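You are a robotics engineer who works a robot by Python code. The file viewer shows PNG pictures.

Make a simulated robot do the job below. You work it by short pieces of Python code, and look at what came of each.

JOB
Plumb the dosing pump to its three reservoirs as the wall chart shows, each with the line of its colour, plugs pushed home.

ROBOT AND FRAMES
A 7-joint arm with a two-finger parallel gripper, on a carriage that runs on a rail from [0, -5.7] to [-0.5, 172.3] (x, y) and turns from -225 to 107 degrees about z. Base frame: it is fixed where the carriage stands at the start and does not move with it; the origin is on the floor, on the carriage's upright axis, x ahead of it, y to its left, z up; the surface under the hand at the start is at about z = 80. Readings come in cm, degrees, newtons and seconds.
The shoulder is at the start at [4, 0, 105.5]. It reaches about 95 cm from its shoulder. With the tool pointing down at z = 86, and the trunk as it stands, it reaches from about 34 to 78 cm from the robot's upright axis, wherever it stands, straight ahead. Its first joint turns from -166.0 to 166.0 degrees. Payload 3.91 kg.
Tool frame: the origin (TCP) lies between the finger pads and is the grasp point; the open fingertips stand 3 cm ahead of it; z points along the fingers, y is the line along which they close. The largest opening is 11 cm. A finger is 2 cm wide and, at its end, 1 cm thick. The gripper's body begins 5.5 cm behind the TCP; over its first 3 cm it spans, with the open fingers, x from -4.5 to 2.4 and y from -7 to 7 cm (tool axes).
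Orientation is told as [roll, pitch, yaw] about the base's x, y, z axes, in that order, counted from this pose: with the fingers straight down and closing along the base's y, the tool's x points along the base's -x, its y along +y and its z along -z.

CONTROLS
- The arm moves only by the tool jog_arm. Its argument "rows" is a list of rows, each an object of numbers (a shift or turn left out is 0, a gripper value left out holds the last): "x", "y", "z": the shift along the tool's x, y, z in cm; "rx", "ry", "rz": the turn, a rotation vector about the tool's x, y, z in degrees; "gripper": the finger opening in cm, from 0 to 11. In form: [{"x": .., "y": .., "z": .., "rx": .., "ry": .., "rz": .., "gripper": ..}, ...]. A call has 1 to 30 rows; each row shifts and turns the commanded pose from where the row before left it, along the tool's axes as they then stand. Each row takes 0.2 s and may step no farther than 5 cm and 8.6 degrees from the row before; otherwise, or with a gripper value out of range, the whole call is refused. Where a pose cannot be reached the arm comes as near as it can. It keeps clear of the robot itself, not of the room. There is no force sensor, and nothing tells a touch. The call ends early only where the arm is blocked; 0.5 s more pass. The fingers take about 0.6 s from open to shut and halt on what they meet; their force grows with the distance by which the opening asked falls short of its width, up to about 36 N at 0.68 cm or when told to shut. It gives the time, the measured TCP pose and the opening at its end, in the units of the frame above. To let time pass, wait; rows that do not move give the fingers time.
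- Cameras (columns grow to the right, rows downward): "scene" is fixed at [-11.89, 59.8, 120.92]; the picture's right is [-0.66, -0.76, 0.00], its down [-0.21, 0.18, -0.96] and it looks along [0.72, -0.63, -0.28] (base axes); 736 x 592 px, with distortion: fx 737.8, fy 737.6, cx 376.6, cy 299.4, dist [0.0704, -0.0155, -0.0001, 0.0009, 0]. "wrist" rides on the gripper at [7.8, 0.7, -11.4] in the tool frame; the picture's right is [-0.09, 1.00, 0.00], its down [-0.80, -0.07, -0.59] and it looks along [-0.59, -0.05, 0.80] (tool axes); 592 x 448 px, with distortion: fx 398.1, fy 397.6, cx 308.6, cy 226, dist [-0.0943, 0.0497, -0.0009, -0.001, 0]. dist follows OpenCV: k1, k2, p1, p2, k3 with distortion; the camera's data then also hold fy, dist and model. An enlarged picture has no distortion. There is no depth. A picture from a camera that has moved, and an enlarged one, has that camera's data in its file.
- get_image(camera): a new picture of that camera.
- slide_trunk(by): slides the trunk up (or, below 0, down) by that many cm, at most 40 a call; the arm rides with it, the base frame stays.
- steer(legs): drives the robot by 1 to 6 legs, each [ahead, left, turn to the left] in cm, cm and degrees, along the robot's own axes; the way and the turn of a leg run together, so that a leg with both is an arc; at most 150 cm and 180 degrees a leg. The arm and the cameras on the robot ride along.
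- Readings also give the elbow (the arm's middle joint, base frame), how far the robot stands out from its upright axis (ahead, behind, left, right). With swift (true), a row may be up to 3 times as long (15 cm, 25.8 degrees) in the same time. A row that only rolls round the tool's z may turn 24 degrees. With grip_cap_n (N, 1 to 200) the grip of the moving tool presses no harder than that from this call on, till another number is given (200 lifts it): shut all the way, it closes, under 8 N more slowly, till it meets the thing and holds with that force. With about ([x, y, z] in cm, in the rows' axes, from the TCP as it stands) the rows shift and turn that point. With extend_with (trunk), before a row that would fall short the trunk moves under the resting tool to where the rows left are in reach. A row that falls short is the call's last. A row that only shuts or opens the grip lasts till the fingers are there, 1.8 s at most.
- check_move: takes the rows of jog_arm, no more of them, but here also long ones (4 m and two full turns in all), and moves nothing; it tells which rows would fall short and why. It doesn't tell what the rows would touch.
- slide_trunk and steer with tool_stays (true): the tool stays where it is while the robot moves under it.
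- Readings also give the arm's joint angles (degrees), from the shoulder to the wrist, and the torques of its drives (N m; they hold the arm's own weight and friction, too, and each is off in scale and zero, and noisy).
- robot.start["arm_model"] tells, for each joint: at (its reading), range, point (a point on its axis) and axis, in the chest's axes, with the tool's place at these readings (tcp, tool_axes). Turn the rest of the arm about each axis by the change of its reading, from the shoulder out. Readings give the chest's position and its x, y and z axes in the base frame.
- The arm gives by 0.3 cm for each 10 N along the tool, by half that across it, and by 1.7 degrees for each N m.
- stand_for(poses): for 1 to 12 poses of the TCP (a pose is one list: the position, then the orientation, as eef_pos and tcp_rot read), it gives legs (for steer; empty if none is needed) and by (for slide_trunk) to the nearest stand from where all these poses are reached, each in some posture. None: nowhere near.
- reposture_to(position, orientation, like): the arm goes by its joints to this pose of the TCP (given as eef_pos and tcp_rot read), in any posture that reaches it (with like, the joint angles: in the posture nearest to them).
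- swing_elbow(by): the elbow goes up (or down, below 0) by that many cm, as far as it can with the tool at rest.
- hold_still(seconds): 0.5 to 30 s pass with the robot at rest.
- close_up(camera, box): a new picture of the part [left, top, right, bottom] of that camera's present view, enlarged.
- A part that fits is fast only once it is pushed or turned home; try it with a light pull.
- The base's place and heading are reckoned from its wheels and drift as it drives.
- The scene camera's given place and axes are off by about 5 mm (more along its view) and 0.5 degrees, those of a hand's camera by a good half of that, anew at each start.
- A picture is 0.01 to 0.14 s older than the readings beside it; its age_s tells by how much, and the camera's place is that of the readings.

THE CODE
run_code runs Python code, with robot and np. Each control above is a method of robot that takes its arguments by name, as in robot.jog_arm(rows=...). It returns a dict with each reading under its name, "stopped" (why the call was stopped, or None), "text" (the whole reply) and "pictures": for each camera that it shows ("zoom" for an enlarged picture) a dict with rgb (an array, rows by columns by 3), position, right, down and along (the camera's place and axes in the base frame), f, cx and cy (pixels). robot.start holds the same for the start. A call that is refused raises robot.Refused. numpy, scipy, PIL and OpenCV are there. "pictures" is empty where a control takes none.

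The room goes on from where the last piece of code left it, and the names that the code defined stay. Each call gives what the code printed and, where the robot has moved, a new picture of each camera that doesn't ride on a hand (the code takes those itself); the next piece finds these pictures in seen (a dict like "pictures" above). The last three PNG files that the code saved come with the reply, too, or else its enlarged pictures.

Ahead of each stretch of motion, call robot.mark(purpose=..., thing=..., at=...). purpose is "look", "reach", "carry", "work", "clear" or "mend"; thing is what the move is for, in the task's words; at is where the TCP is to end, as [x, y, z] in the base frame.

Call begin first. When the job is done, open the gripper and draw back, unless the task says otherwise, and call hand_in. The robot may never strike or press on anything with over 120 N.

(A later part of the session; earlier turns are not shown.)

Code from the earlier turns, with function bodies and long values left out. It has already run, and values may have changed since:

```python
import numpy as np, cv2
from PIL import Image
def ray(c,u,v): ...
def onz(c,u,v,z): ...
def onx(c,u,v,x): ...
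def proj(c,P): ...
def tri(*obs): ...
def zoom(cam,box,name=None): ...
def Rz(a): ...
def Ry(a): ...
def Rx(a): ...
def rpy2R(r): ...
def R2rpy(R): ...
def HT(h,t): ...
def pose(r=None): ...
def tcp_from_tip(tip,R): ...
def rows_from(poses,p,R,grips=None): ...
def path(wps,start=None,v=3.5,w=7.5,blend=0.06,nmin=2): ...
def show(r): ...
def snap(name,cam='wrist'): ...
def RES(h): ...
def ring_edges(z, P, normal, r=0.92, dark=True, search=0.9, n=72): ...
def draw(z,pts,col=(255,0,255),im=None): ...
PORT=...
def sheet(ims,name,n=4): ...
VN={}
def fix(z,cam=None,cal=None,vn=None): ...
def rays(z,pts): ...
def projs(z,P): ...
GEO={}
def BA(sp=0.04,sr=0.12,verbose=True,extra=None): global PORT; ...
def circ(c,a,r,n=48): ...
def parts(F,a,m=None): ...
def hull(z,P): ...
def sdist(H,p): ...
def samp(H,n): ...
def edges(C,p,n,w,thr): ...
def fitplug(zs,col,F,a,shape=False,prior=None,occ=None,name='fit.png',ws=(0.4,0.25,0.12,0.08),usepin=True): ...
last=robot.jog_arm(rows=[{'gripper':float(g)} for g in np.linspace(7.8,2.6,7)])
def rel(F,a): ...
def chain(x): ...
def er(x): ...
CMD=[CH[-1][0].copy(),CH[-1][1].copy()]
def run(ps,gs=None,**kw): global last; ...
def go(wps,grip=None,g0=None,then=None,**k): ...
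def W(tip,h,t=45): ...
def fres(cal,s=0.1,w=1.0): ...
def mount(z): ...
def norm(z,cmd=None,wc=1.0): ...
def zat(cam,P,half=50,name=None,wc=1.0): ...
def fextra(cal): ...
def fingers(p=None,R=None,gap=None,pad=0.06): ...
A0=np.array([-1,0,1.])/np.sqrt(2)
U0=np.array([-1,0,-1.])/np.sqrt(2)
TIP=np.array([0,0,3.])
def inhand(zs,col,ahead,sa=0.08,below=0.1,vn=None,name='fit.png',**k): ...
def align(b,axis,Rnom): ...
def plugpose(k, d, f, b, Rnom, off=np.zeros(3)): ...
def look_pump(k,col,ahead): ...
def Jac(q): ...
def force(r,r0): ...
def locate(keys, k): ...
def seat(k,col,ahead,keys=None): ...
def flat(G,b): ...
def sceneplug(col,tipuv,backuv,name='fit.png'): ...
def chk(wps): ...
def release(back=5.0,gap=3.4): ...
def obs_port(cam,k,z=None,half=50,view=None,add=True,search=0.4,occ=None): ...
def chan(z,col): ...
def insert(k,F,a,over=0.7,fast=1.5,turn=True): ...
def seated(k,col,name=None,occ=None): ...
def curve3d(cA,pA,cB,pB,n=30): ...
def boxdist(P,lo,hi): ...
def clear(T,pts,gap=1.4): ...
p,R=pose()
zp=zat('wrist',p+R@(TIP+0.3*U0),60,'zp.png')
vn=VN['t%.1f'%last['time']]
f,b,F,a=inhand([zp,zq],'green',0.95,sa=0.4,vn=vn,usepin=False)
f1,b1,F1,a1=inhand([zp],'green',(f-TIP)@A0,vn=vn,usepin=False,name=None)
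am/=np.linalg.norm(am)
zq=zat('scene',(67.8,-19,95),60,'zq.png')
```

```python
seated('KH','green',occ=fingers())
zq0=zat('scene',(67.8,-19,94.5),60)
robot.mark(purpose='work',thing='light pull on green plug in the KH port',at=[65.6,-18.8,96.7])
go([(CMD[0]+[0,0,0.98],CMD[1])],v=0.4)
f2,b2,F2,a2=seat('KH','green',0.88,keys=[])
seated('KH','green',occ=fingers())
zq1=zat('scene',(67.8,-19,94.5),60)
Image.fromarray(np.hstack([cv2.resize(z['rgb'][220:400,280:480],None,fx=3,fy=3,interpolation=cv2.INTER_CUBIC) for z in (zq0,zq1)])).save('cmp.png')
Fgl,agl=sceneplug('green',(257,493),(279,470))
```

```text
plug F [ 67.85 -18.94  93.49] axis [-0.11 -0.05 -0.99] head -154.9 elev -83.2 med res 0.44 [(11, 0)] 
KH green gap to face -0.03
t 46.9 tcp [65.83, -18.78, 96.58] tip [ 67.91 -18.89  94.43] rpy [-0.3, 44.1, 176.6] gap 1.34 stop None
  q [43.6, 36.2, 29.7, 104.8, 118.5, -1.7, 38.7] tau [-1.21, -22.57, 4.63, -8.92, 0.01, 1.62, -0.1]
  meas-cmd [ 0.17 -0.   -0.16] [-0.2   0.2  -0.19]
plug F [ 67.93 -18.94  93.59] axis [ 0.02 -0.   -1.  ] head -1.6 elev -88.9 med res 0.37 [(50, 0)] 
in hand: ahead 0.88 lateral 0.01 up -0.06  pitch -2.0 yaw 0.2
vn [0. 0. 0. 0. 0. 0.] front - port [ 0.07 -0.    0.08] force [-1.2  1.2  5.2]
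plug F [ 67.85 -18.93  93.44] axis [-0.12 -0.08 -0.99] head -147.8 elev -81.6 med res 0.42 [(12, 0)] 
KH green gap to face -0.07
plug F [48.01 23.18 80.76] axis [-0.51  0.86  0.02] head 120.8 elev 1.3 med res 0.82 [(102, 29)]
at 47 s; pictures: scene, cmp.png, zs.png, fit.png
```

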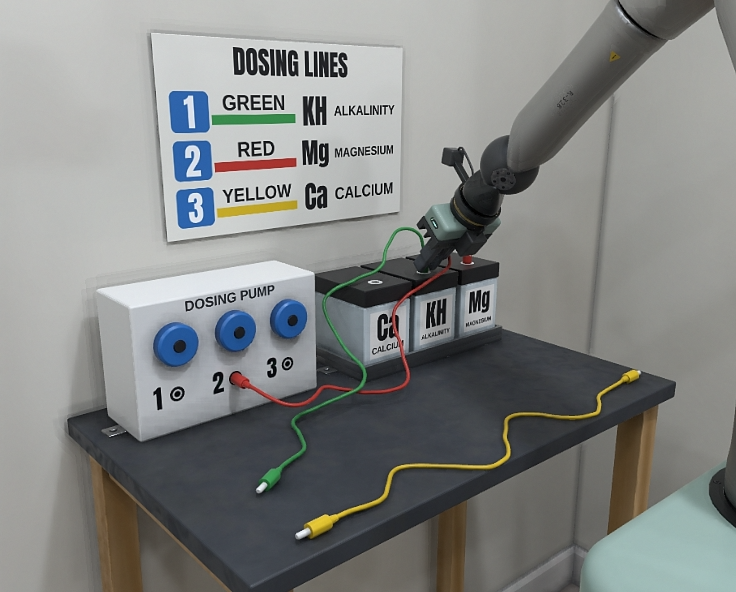

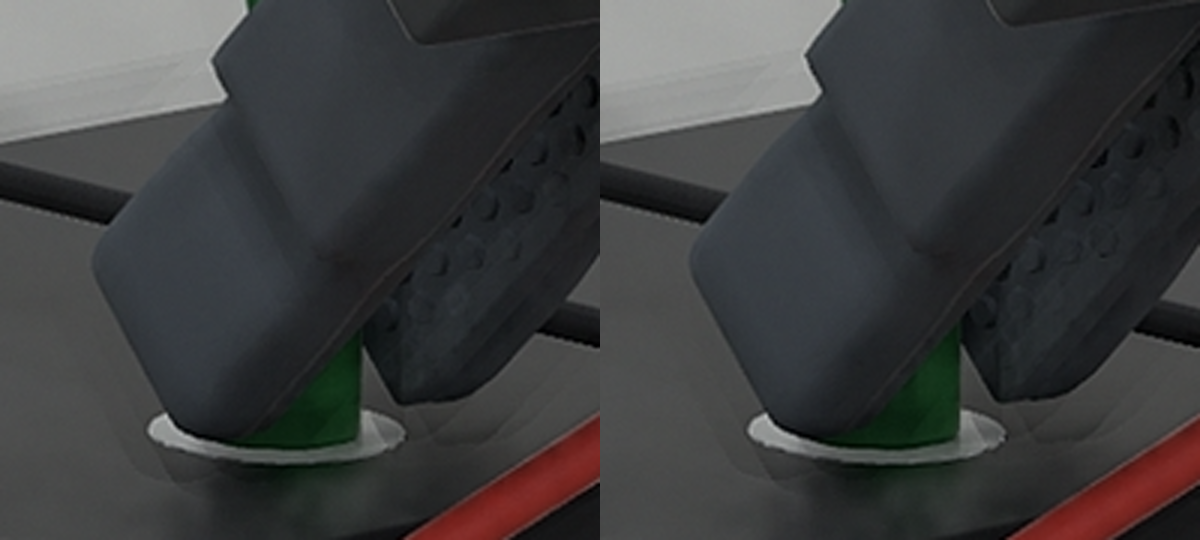

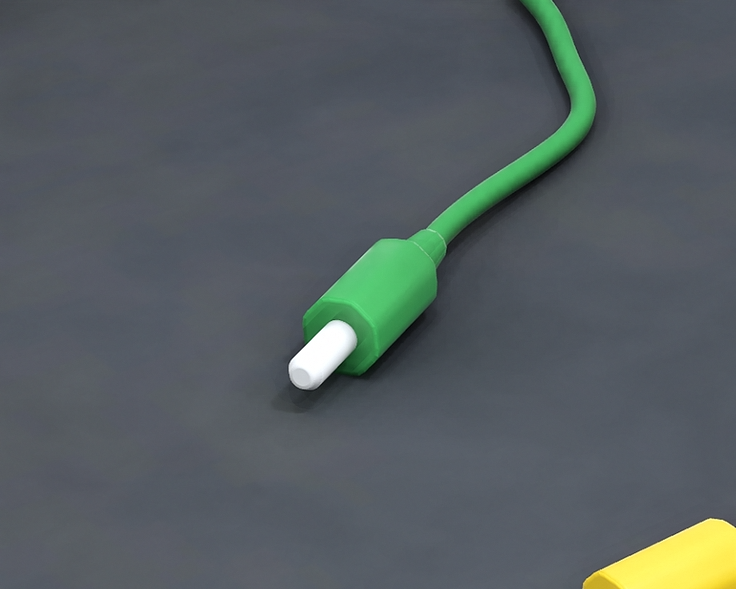

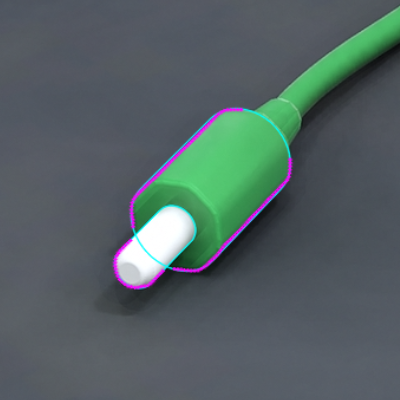

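```python
Rk=CMD[1].copy()
def WR(tip,R): return (tcp_from_tip(tip,R),R)
way=[WR((57,-14,103),Rk@Rz(-60)),WR((53,-3,101),Rk@Rz(-135)),W((51,9,96),12,43)]
pre=W(Fgl-2.9*agl+[0,0,3.4],116)
chk([(CMD[0]-5*CMD[1][:,2],CMD[1])]+way+[W((49.8,18,90),75),pre,W(Fgl-1.1*agl,118),W((50,21,86),100),W((56,22,86),40),W((60,23.5,85),0),W((66,23.5,85),0)])
robot.mark(purpose='clear',thing='green plug in the KH port',at=[62.1,-18.6,100.2])
release(gap=2.7)
robot.mark(purpose='reach',thing='green line, plug at the pump end',at=[49.6,20.4,82.9])
go(way,v=4.2,w=8.2,grip=3.4,g0=2.7)
w13=snap('w13')
seated('KH','green',name='fit.png')
```

```text
every row is in reach
t 48.6 tcp [62.42, -18.6, 100.38] tip [ 64.51 -18.7   98.23] rpy [-0.5, 44.2, 176.5] gap 2.74 stop None
  q [55.3, 31.6, 42.1, 110.3, 119.7, -5.4, 35.9] tau [0.49, -17.22, 3.93, -8.2, -0.09, 0.5, -0.14]
  meas-cmd [0.25 0.02 0.06] [-0.06  0.09 -0.15]
t 54.3 tcp [49.05, 8.54, 98.36] tip [51.06  8.97 96.17] rpy [-0.1, -43.2, 12.2] gap 3.4 stop None
  q [45.6, 18.9, 61.2, 139.6, 45.1, -19.0, -53.5] tau [-0.02, -9.96, 3.27, -6.66, -0.11, -0.59, -0.19]
  meas-cmd [ 0.05 -0.03  0.17] [-0.03 -0.21  0.13]
plug F [ 67.85 -18.94  93.51] axis [ 0.  0. -1.] head 0.0 elev -90.0 med res 0.00 [(0, 0)] 
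KH green gap to face 0.00
at 54 s; pictures: scene, w13.png, zs.png, fit.png
```

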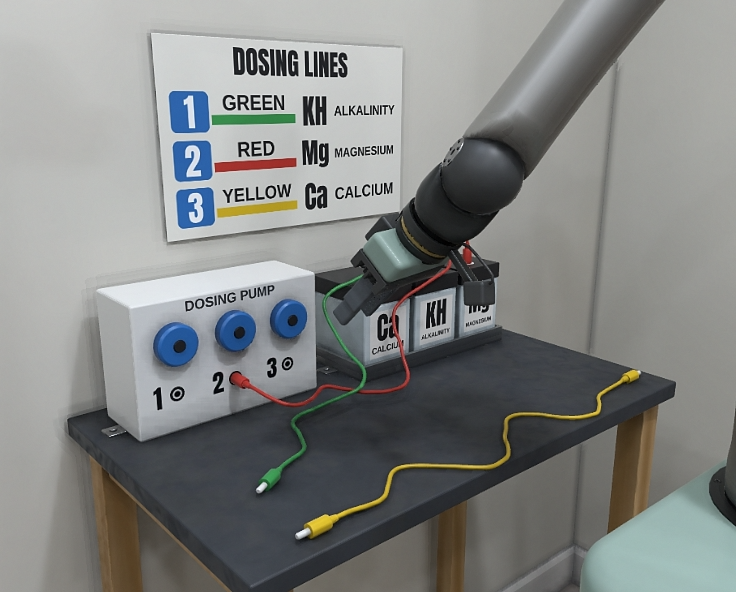

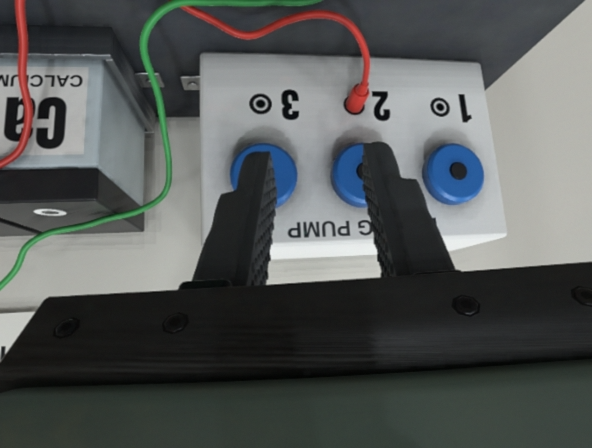

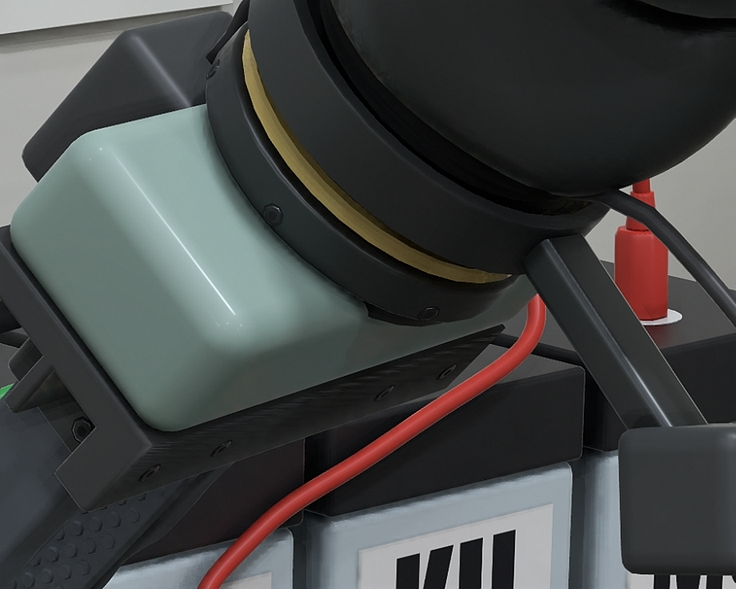

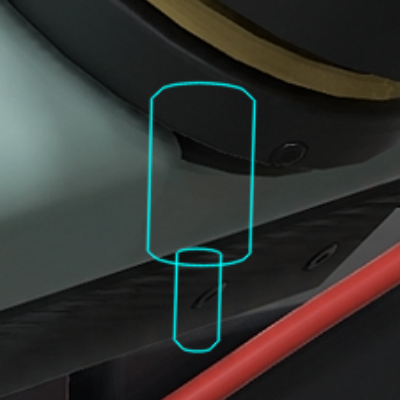

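```python
go([W((49.8,18,90),75),pre],v=4.2,w=8.2)
zp=zat('wrist',Fgl-1.0*agl,55,'zp.png');zq=zat('scene',Fgl-1.0*agl,60)
Fw,aw,_=fitplug([fix(zp)],'green',Fgl,agl,prior=flat,name=None)
Fg2,ag2,_=fitplug([fix(zp),fix(zq)],'green',Fgl,agl,occ=fingers())
w14=snap('w14');print(last['elbow'])
```

```text
t 57.5 tcp [50.43, 18.65, 86.31] tip [49.49 20.56 84.2 ] rpy [0.3, -45.3, 115.8] gap 3.4 stop None
  q [32.6, 64.8, 56.6, 99.9, -8.7, 49.2, -100.8] tau [0.19, -21.69, 7.82, -3.81, 0.69, 0.06, -0.05]
  meas-cmd [ 0.   -0.14  0.09] [0.18 0.32 0.01]
plug F [47.96 23.34 80.69] axis [-0.49  0.87 -0.02] head 119.3 elev -1.0 med res 0.23 [(114, 5)] 
plug F [48.03 23.18 80.75] axis [-0.5   0.87 -0.  ] head 119.9 elev -0.2 med res 0.68 [(112, 9), (102, 31)] 
[35.23, -16.69, 119.86]
at 58 s; pictures: scene, zp.png, fit.png, w14.png
```

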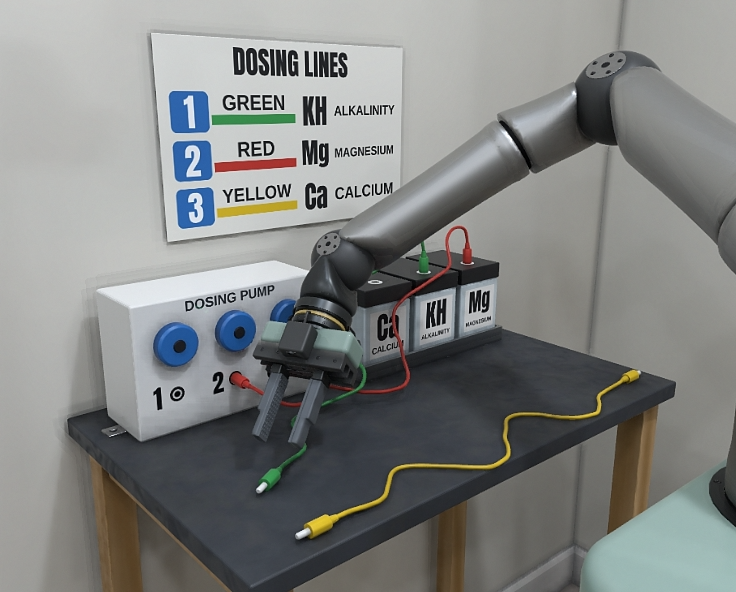

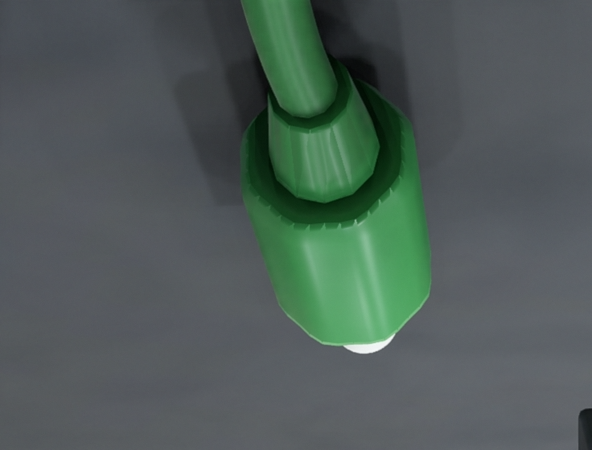

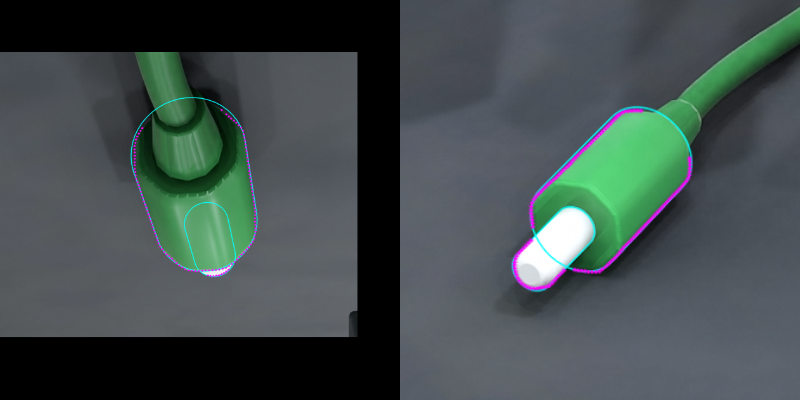

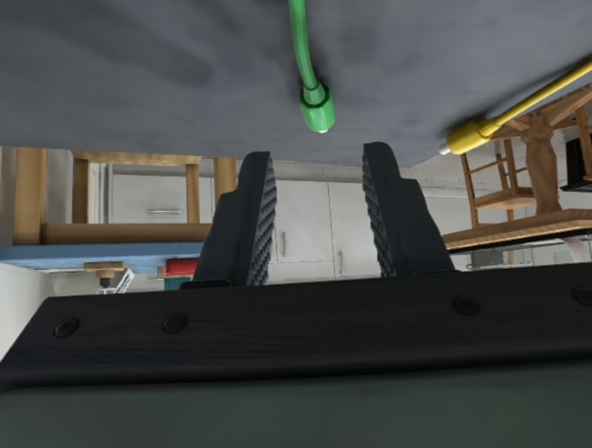

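```python
Fgl,agl=Fg2.copy(),ag2.copy();agl[2]=0
g=Fgl-1.08*agl
go([W((g[0],g[1]+0.04,80.76),119.3)],v=1.5,then=[2.2,1.7,0])
p,R=pose()
zp=zat('wrist',p+R@(TIP+0.0*U0),60,'zp.png');zq=zat('scene',Fgl-1.0*agl,60,'zq.png')
fG,bG,F,a=inhand([zp,zq],'green',1.08,sa=0.4)
```

```text
t 59.5 tcp [49.68, 20.27, 82.92] tip [48.64 22.12 80.8 ] rpy [0.2, -45.0, 119.2] gap 1.36 stop None
  q [29.4, 68.3, 54.7, 98.9, -11.0, 47.9, -102.4] tau [-0.53, -21.18, 8.35, -3.64, 0.6, 0.16, -0.25]
  meas-cmd [ 0.08 -0.16  0.04] [-0.07  0.12  0.04]
plug F [48.07 23.1  80.72] axis [-0.52  0.85  0.02] head 121.4 elev 1.1 med res 0.53 [(47, 0), (48, 29)] 
in hand: ahead 1.05 lateral 0.01 up -0.05  pitch 1.0 yaw 2.1
at 60 s; pictures: scene, zp.png, zq.png, fit.png
```

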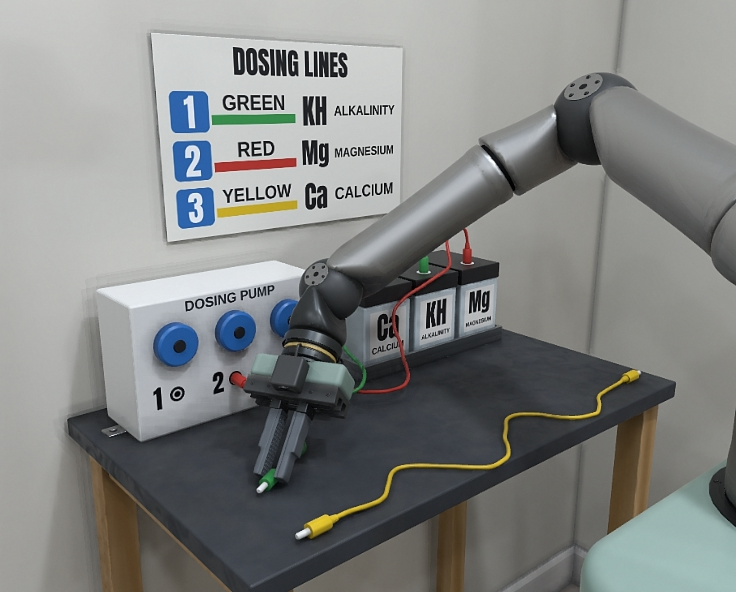

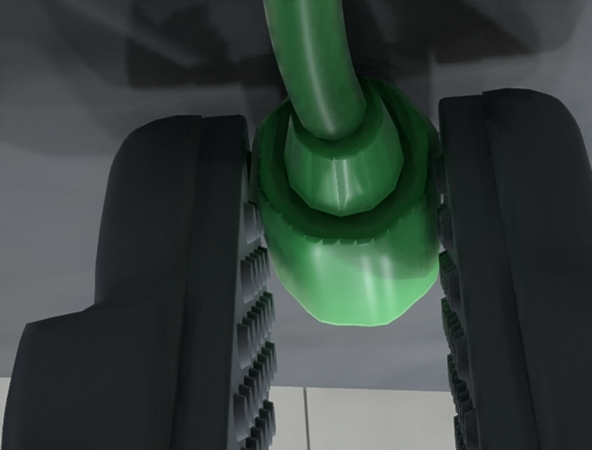

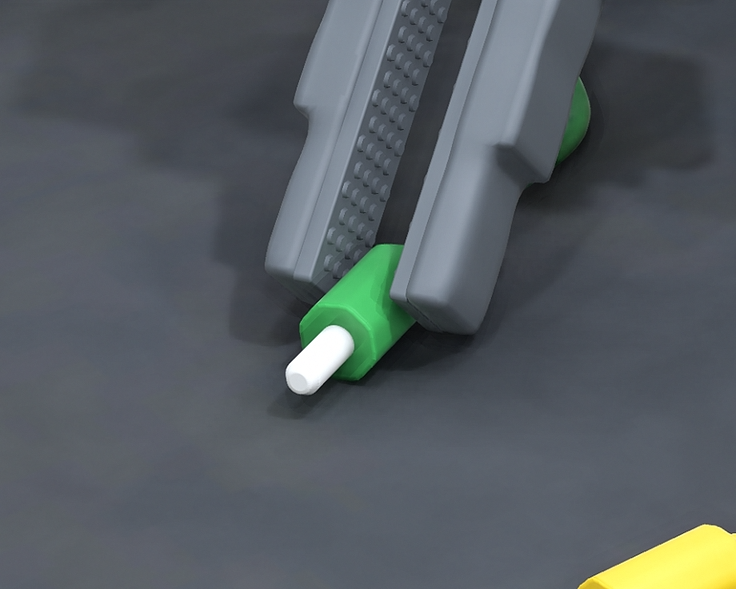

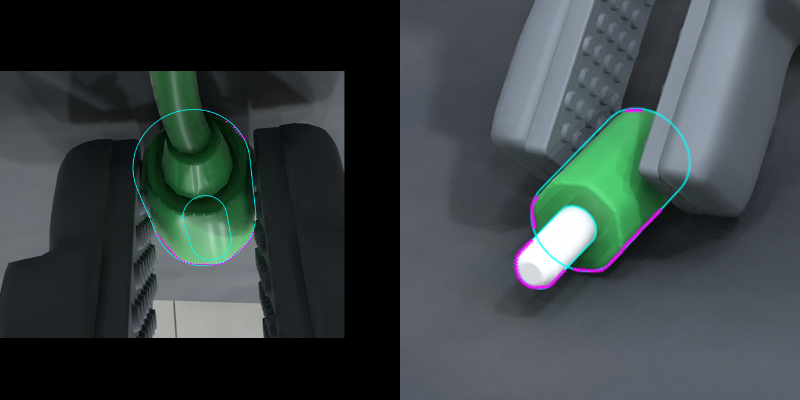

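```python
robot.mark(purpose='carry',thing='green line plug to pump port 1',at=[63.5,23.55,87.15])
go([W((49.8,21,84.8),105),W((54.5,21.5,86),50),W((60.3,23.55,85.05),0)],v=4,w=8)
wnow=snap('w15')
p,R=pose()
zp=zat('wrist',p+R@(TIP+0.3*U0),60,'zp.png')
zq=zoom('scene',[300,200,500,360],'zq.png')
```

```text
t 63.2 tcp [58.23, 23.56, 87.2] tip [60.35 23.58 85.08] rpy [0.3, -45.0, 0.2] gap 1.36 stop None
  q [3.8, 48.9, 42.9, 114.8, 59.1, -48.1, -54.2] tau [-0.24, -20.6, 5.58, -4.96, -0.8, -0.44, -0.11]
  meas-cmd [0.05 0.01 0.03] [0.21 0.   0.41]
at 63 s; pictures: scene, w15.png, zp.png, zq.png
```

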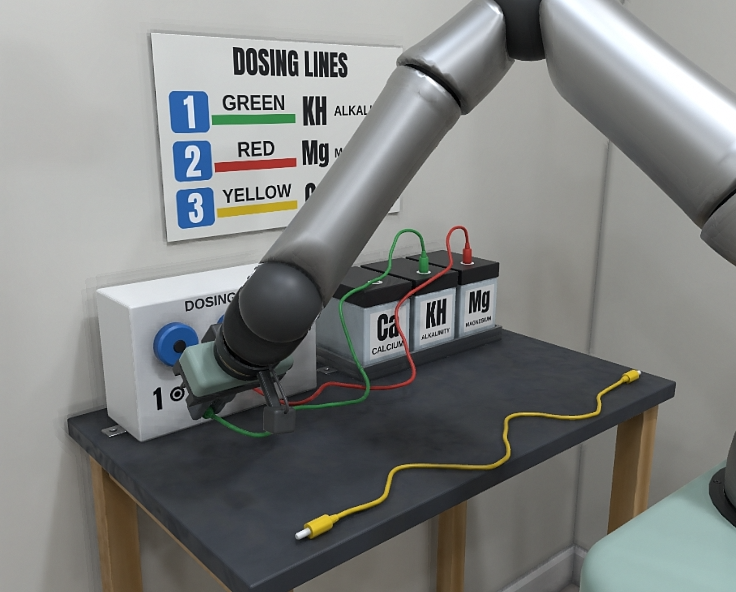

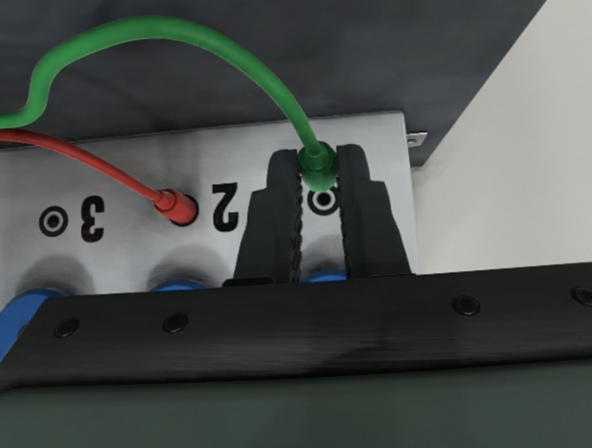

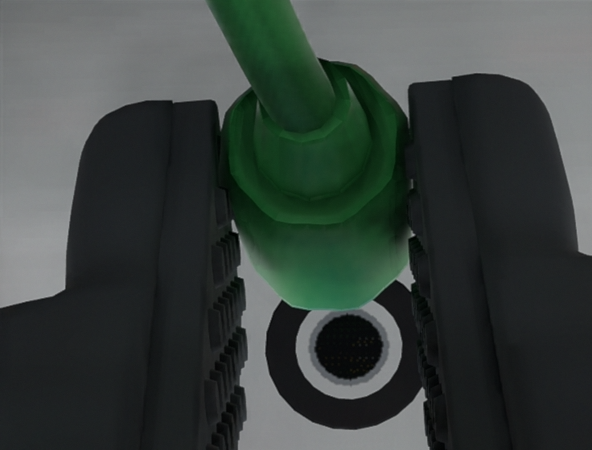

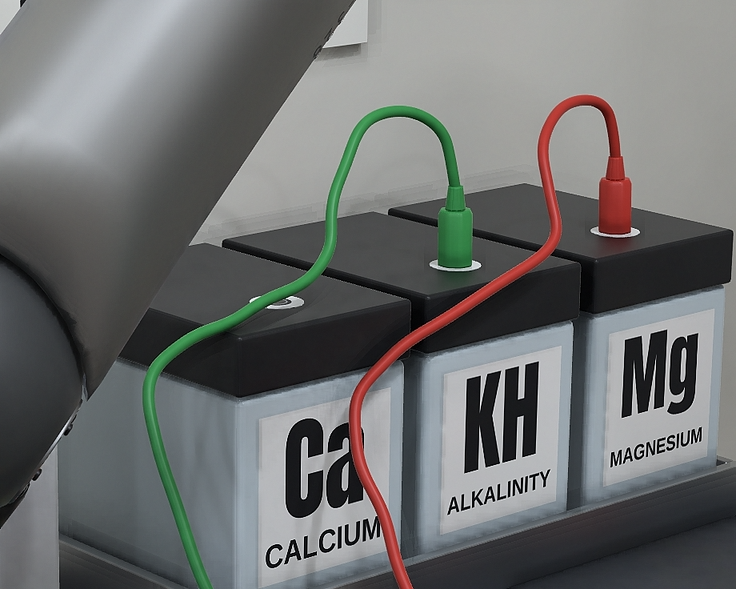

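```python
ims=[obs_port('wrist','3'),obs_port('wrist','1',z=zp)]
BA(sp=0.045,sr=0.06,extra=fextra,verbose=False);print(PORT)
vn=VN['t%.1f'%last['time']]
f,b,F,a=inhand([zp],'green',1.05,vn=vn,usepin=False)
print('pin tip-port',F+1.4*a-PORT['1'],'front',F-PORT['1'],vn)
sheet(ims,'rings.png',2)
seated('KH','green')
```

```text
{'1': array([66.72, 23.57, 84.96]), '2': array([66.74, 15.56, 84.96]), '3': array([66.77,  7.56, 84.97]), 'Ca': array([67.83, -8.95, 93.5 ]), 'KH': array([ 67.85, -18.93,  93.5 ]), 'Mg': array([ 67.88, -28.92,  93.5 ])}
plug F [61.41 23.5  85.04] axis [ 1.    0.02 -0.05] head 1.3 elev -2.8 med res 0.35 [(56, 0)] 
in hand: ahead 1.05 lateral 0.03 up -0.09  pitch -2.9 yaw 1.0
pin tip-port [-3.92 -0.03  0.01] front [-5.32 -0.06  0.08] [ 0.   -0.06  0.02  0.03 -0.   -0.01]
plug F [ 67.87 -18.93  93.48] axis [-0.06  0.03 -1.  ] head 157.1 elev -86.3 med res 0.94 [(119, 0)] 
KH green gap to face -0.02
at 63 s; pictures: fit.png, rings.png, zs.png
```

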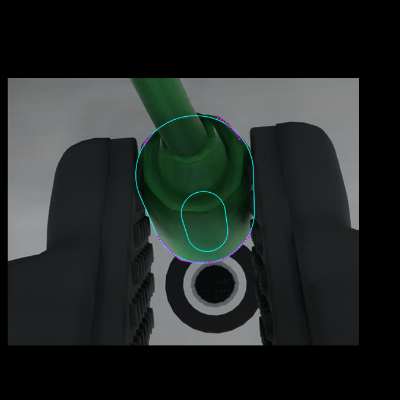

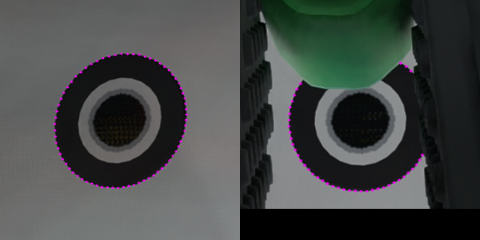

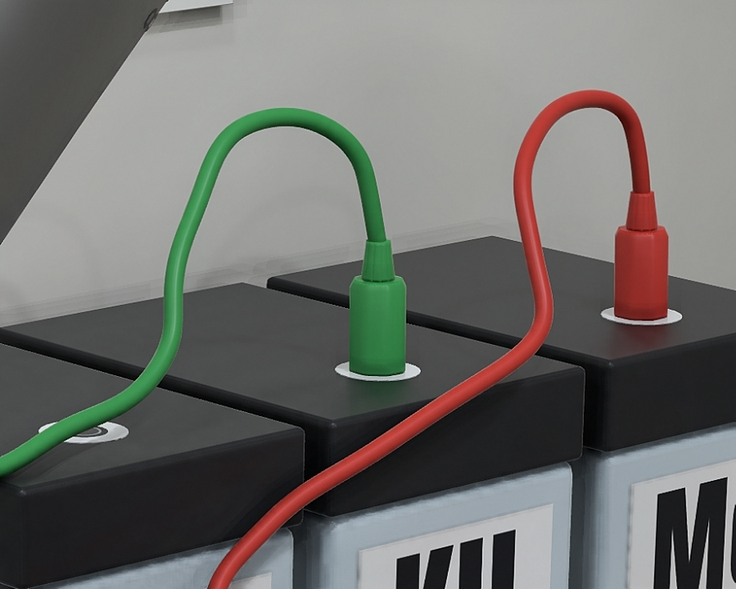

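```python
robot.mark(purpose='work',thing='push green plug home in pump port 1',at=[63.5,23.6,87.05])
free=last
am=np.array([1,0.018,np.radians(-1.6)]);am/=np.linalg.norm(am)
insert('1',F+[0,0,0.01],am,over=0.75)
f2,b2,F2,a2=seat('1','green',1.05,keys=['3'])
zs=zat('scene',(65,23.5,85.5),60,'zs.png')
```

```text
t 65.4 tcp [63.5, 23.61, 87.22] tip [65.65 23.58 85.13] rpy [-0.2, -45.8, -0.6] gap 1.36 stop None
  q [2.5, 52.5, 40.8, 105.2, 62.0, -45.8, -60.8] tau [0.85, -24.78, 4.91, -12.29, -2.61, -0.94, -0.14]
  meas-cmd [-0.69 -0.06  0.23] [-0.14  0.8   0.13]
plug F [66.67 23.61 84.99] axis [ 1.   -0.   -0.04] head -0.1 elev -2.4 med res 0.39 [(60, 0)] 
in hand: ahead 1.05 lateral 0.01 up -0.07  pitch -3.2 yaw 0.7
vn [0. 0. 0. 0. 0. 0.] front - port [-0.06  0.04  0.03] force [15.77  3.32  0.35]
at 65 s; pictures: scene, zr.png, zs.png
```

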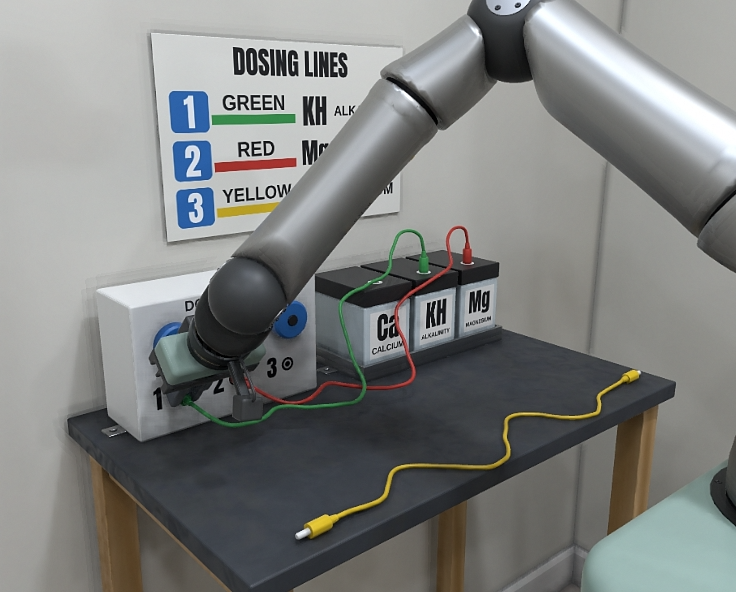

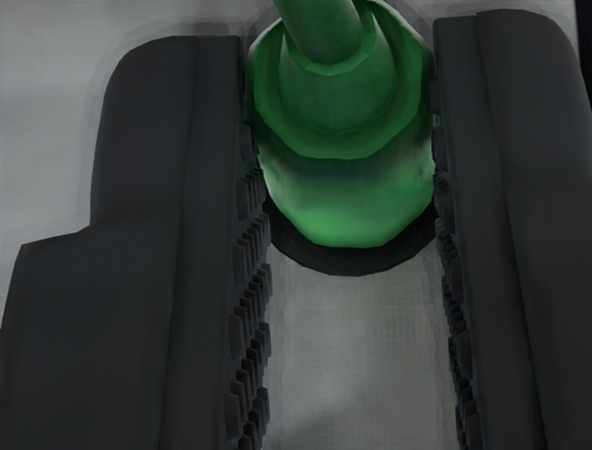

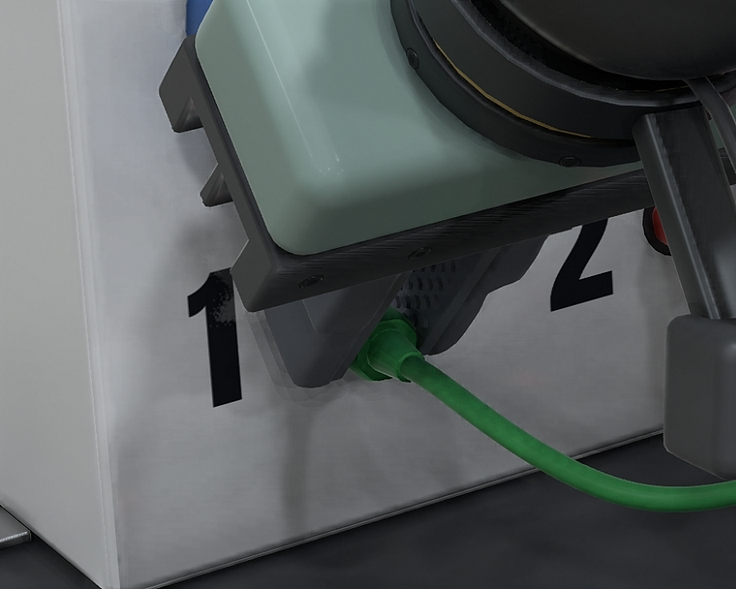

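```python
def bootmarks(z,k,name):
    ax=-GEO['n'];zz=fix(z);im=cv2.resize(z['rgb'],None,fx=4,fy=4,interpolation=cv2.INTER_CUBIC)
    for d,r in((2.4,0.62),(3.4,0.35)):
        cv2.polylines(im,[((projs(zz,circ(PORT[k]-d*ax,ax,r))+0.375)*4*8).astype(np.int32)],True,(0,255,255),1,cv2.LINE_AA,3)
    c=(projs(zz,PORT[k]-2.6*ax)[0]*4).astype(int);return im[c[1]-250:c[1]+250,c[0]-280:c[0]+280]
i0=bootmarks(zs,'1','')
robot.mark(purpose='work',thing='light pull on green plug in port 1',at=[63.25,23.6,87.05])
go([(CMD[0]-0.95*(-GEO['n']),CMD[1])],v=0.4)
f2,b2,F2,a2=seat('1','green',1.05,keys=['3'])
zs=zat('scene',(65,23.5,85.5),60,'zs.png')
Image.fromarray(np.hstack([i0,bootmarks(zs,'1','')])).save('cmp.png')
```

```text
t 66.4 tcp [63.46, 23.59, 87.17] tip [65.64 23.57 85.1 ] rpy [0.0, -46.5, -0.6] gap 1.36 stop None
  q [2.5, 52.4, 40.7, 106.0, 60.2, -46.2, -59.1] tau [-0.3, -22.12, 5.75, -3.57, -0.18, -0.47, -0.13]
  meas-cmd [ 0.22 -0.07  0.18] [-0.02  0.1   0.27]
plug F [66.68 23.56 85.  ] axis [ 1.   -0.   -0.03] head -0.1 elev -1.6 med res 0.42 [(59, 0)] 
in hand: ahead 1.05 lateral 0.01 up -0.07  pitch -3.1 yaw 0.6
vn [0. 0. 0. 0. 0. 0.] front - port [-0.04 -0.01  0.04] force [-5.82 -1.9   2.93]
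at 66 s; pictures: scene, zr.png, zs.png, cmp.png
```

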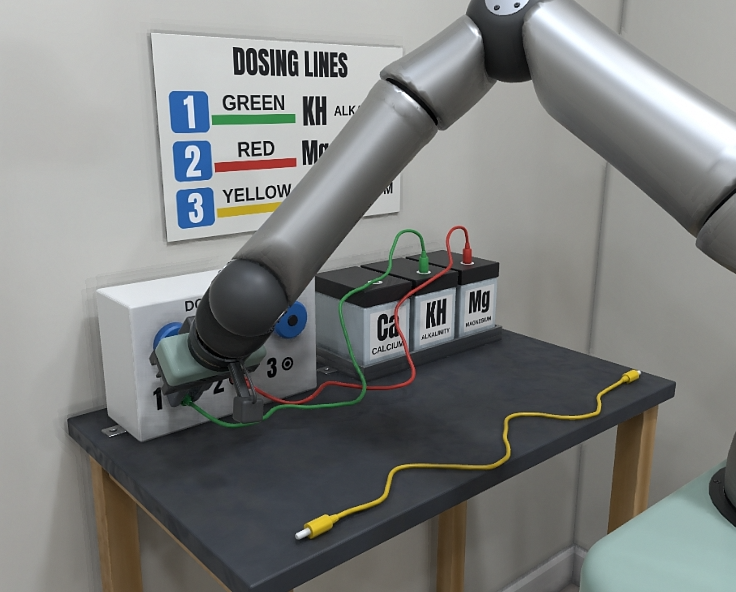

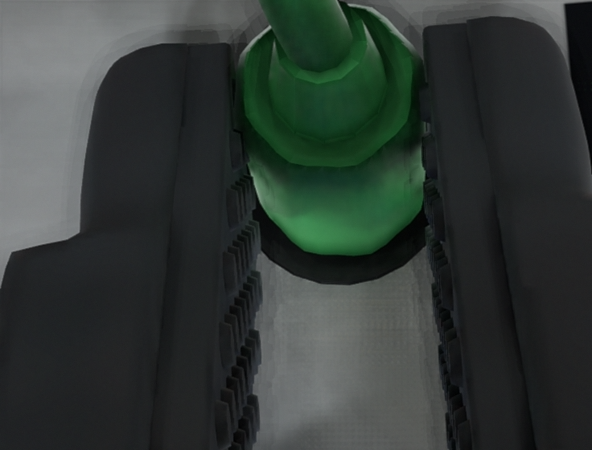

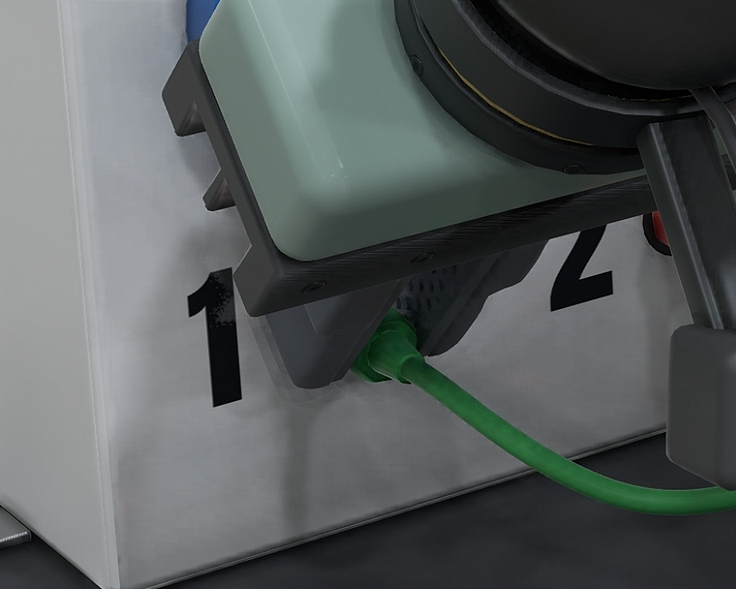

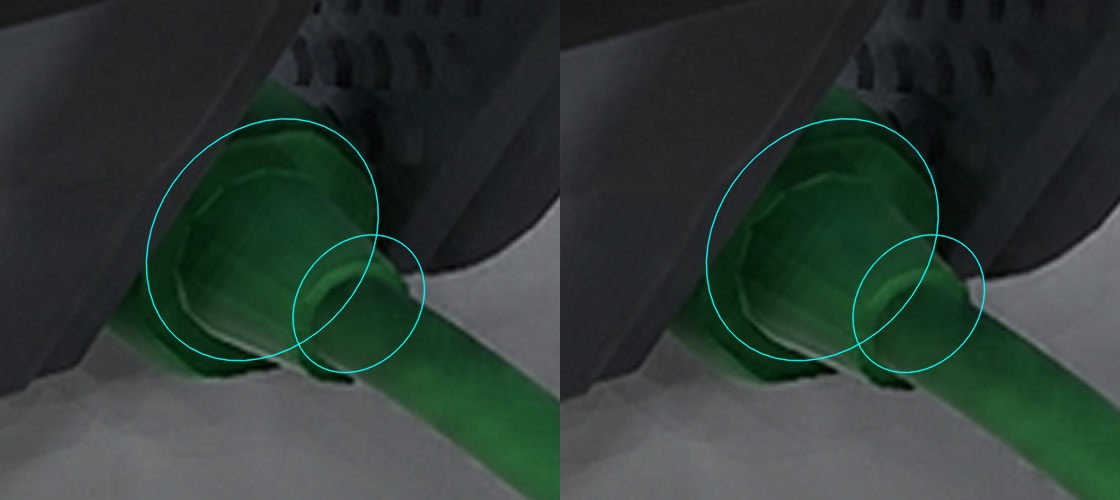

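```python
Fyl,ayl=sceneplug('yellow',(296,536),(332,520),name=None)
hy=np.degrees(np.arctan2(ayl[1],ayl[0]))
pre=W(Fyl-2.9*ayl+[0,0,3.4],hy)
chk([(CMD[0]-5*CMD[1][:,2],CMD[1]),W((50,22,91),40),pre,W(Fyl-1.1*ayl,hy),W((40,21,86),80),W((50,12,88),35),W((60.3,7.56,85),0),W((66,7.56,85),0)])
robot.mark(purpose='clear',thing='green plug in pump port 1',at=[59.6,23.6,90.5])
release(gap=3.3)
robot.mark(purpose='reach',thing='yellow line, plug at the pump end',at=[38.45,21.3,82.9])
go([W((50,22,91),40),pre],v=4.2,w=8.2)
seated('1','green');seated('2','red')
zp=zat('wrist',Fyl-1.0*ayl,55,'zp.png');zq=zat('scene',Fyl-1.0*ayl,60)
Fw,aw,_=fitplug([fix(zp)],'yellow',Fyl,ayl,prior=flat,name=None)
Fy2,ay2,_=fitplug([fix(zp),fix(zq)],'yellow',Fyl,ayl,occ=fingers())
zoom('scene',[140,340,320,450],'zs.png');print(last['elbow'])
```

```text
plug F [38.21 24.56 80.74] axis [-0.05  1.    0.01] head 92.8 elev 0.3 med res 0.93 [(102, 42)] 
every row is in reach
t 68.1 tcp [59.34, 23.62, 90.42] tip [61.52 23.6  88.36] rpy [0.0, -46.7, -0.6] gap 3.32 stop None
  q [4.0, 45.9, 43.8, 113.4, 63.0, -47.9, -57.3] tau [-0.42, -19.41, 4.43, -5.39, -0.69, -0.49, -0.21]
  meas-cmd [-0.27 -0.1  -0.01] [-0.02 -0.1   0.27]
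t 71.2 tcp [38.57, 19.45, 86.18] tip [38.45 21.56 84.05] rpy [0.2, -44.9, 93.0] gap 3.32 stop None
  q [44.1, 57.3, 60.5, 133.9, -11.1, 11.4, -81.3] tau [-0.61, -16.12, 6.89, -3.12, 0.28, -0.05, -0.06]
  meas-cmd [ 0.11 -0.1  -0.06] [-0.11  0.14  0.35]
plug F [66.67 23.57 84.95] axis [ 1.   -0.04 -0.01] head -2.5 elev -0.7 med res 0.89 [(118, 0)] 
1 green gap to face 0.05
plug F [66.7  15.56 84.96] axis [ 1.   -0.04 -0.02] head -2.1 elev -1.1 med res 0.81 [(118, 0)] 
2 red gap to face 0.05
plug F [38.14 24.95 80.58] axis [-0.04  1.   -0.01] head 92.1 elev -0.4 med res 0.24 [(116, 8)] 
plug F [38.18 24.58 80.75] axis [-0.02  1.   -0.01] head 91.4 elev -0.5 med res 0.73 [(117, 6), (94, 43)] 
[30.13, -20.37, 124.32]
at 71 s; pictures: scene, zp.png, fit.png, zs.png
```

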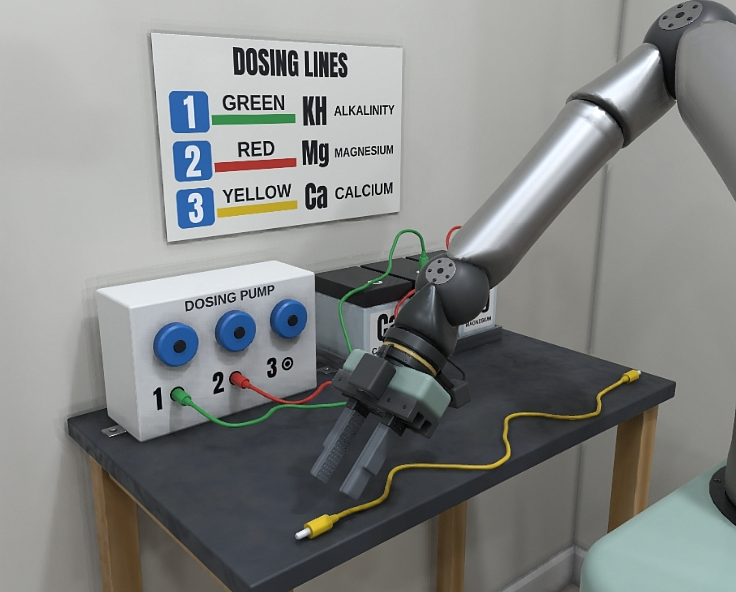

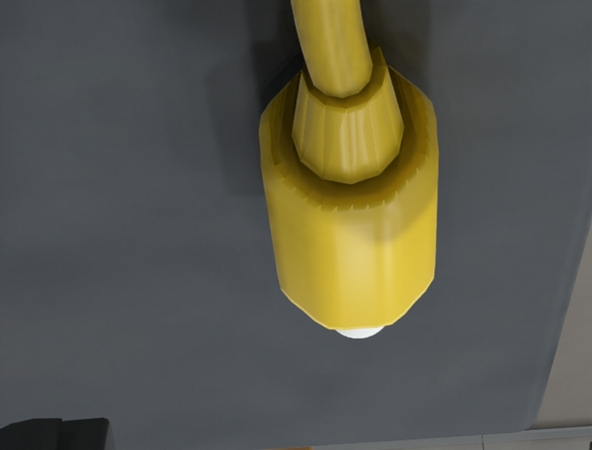

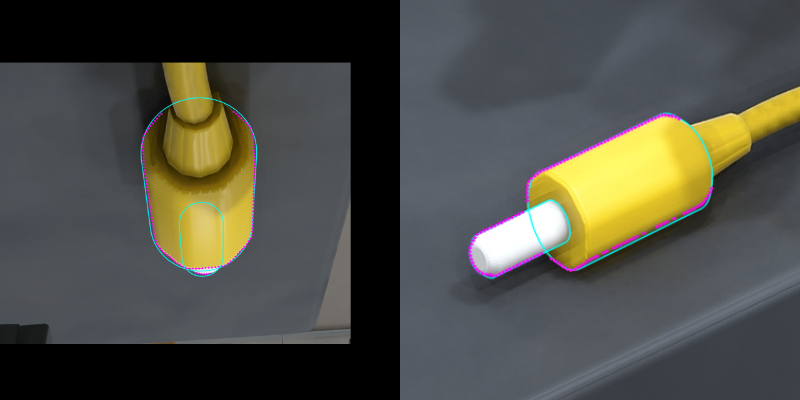

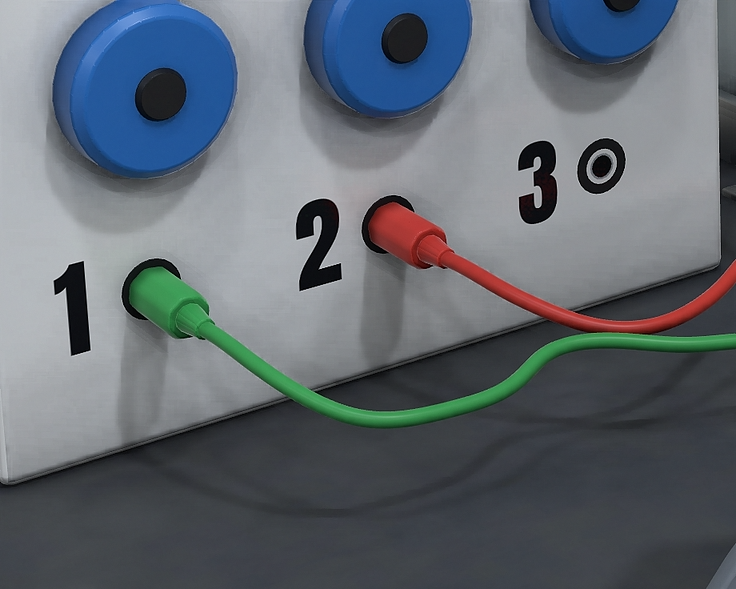

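```python
Fyl=np.array([38.18,24.6,80.75]);ayl=np.array([np.cos(np.radians(92)),np.sin(np.radians(92)),0])
g=Fyl-1.08*ayl
go([W((g[0]-0.04,g[1]+0.05,80.82),91.8)],v=1.5,then=[2.2,1.7,0])
p,R=pose()
zp=zat('wrist',p+R@(TIP+0.0*U0),60,'zp.png');zq=zat('scene',Fyl-1.0*ayl,60,'zq.png')
fY,bY,F,a=inhand([zp,zq],'yellow',1.08,sa=0.4)
```

```text
t 73.4 tcp [38.08, 21.31, 82.95] tip [38.01 23.43 80.83] rpy [0.2, -45.1, 91.7] gap 1.36 stop None
  q [38.3, 60.6, 55.6, 133.5, -12.1, 4.9, -80.9] tau [0.09, -16.45, 6.41, -1.26, 0.06, -0.17, -0.11]
  meas-cmd [-0.16 -0.14  0.01] [0.1  0.14 0.04]
plug F [37.99 24.57 80.78] axis [-0.04  1.   -0.04] head 92.4 elev -2.1 med res 0.59 [(61, 0), (51, 43)] 
in hand: ahead 1.08 lateral 0.01 up -0.09  pitch -2.2 yaw 0.6
at 73 s; pictures: scene, zp.png, zq.png, fit.png
```

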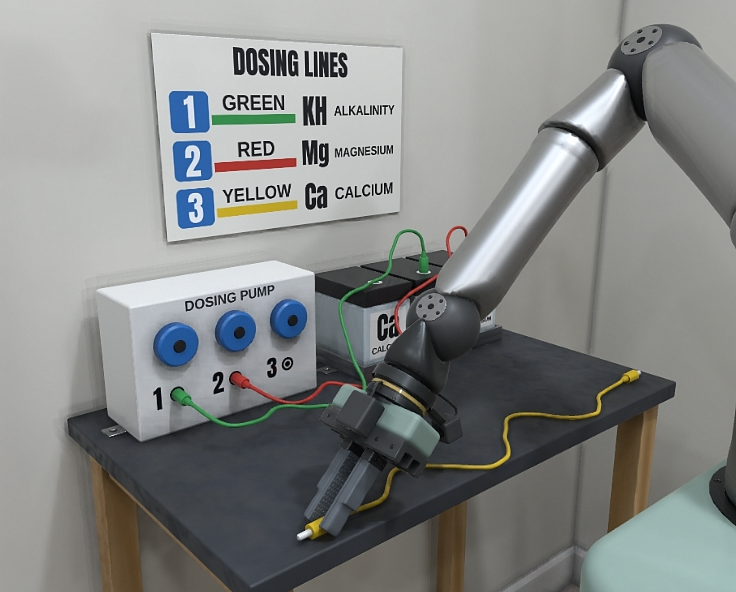

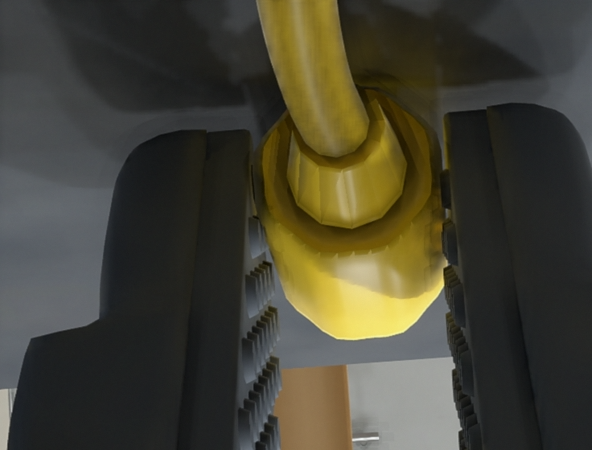

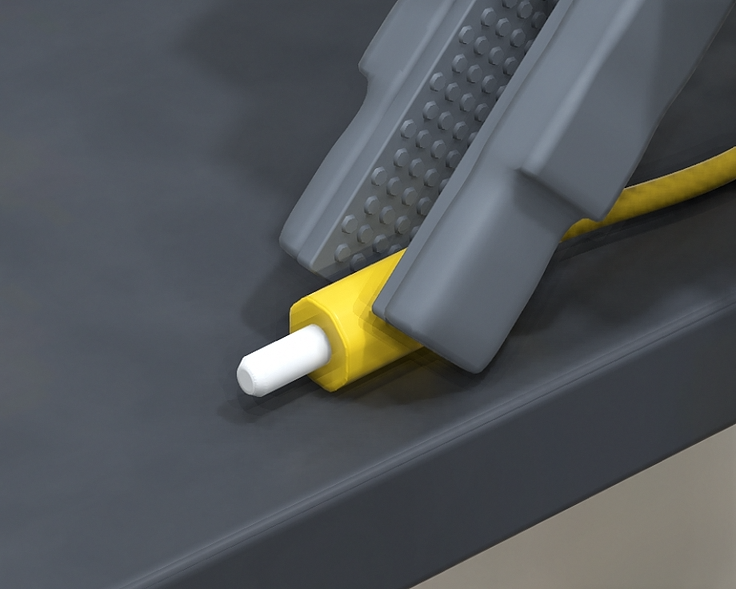

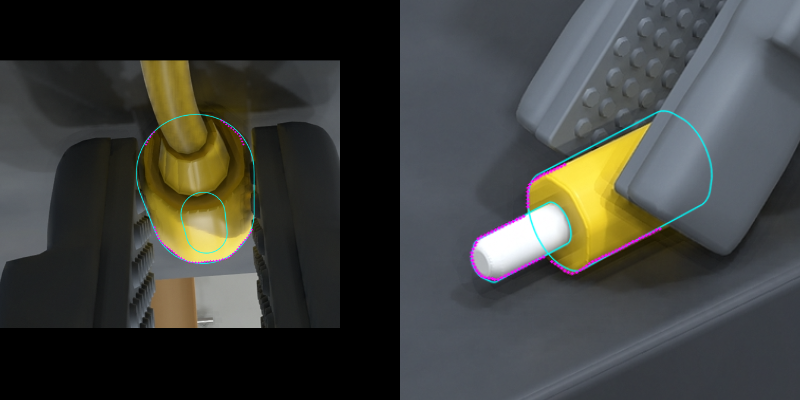

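```python
robot.mark(purpose='carry',thing='yellow line plug to pump port 3',at=[63.5,7.56,87.15])
go([W((40.5,22.5,88),80),W((52,17,91.5),35),W((58,9.5,89),6),W((60.6,7.56,86.3),0)],v=4,w=8)
wnow=snap('w16')
p,R=pose()
zp=zat('wrist',p+R@(TIP+0.0*U0),60,'zp.png')
Fy,ay=sceneplug('yellow',(641,372),(622,379),name=None)
```

```text
t 76.8 tcp [58.47, 7.41, 88.35] tip [60.59  7.41 86.23] rpy [0.0, -45.0, 0.0] gap 1.36 stop None
  q [26.2, 43.1, 43.5, 125.2, 43.2, -38.3, -51.8] tau [0.38, -18.54, 5.09, -4.49, -0.53, -0.55, -0.19]
  meas-cmd [-0.01 -0.15 -0.07] [0. 0. 0.]
plug F [ 40.3  -35.55  80.71] axis [ 0.06 -1.   -0.02] head -86.7 elev -1.0 med res 0.85 [(116, 23)]
at 77 s; pictures: scene, w16.png, zp.png, zs.png
```

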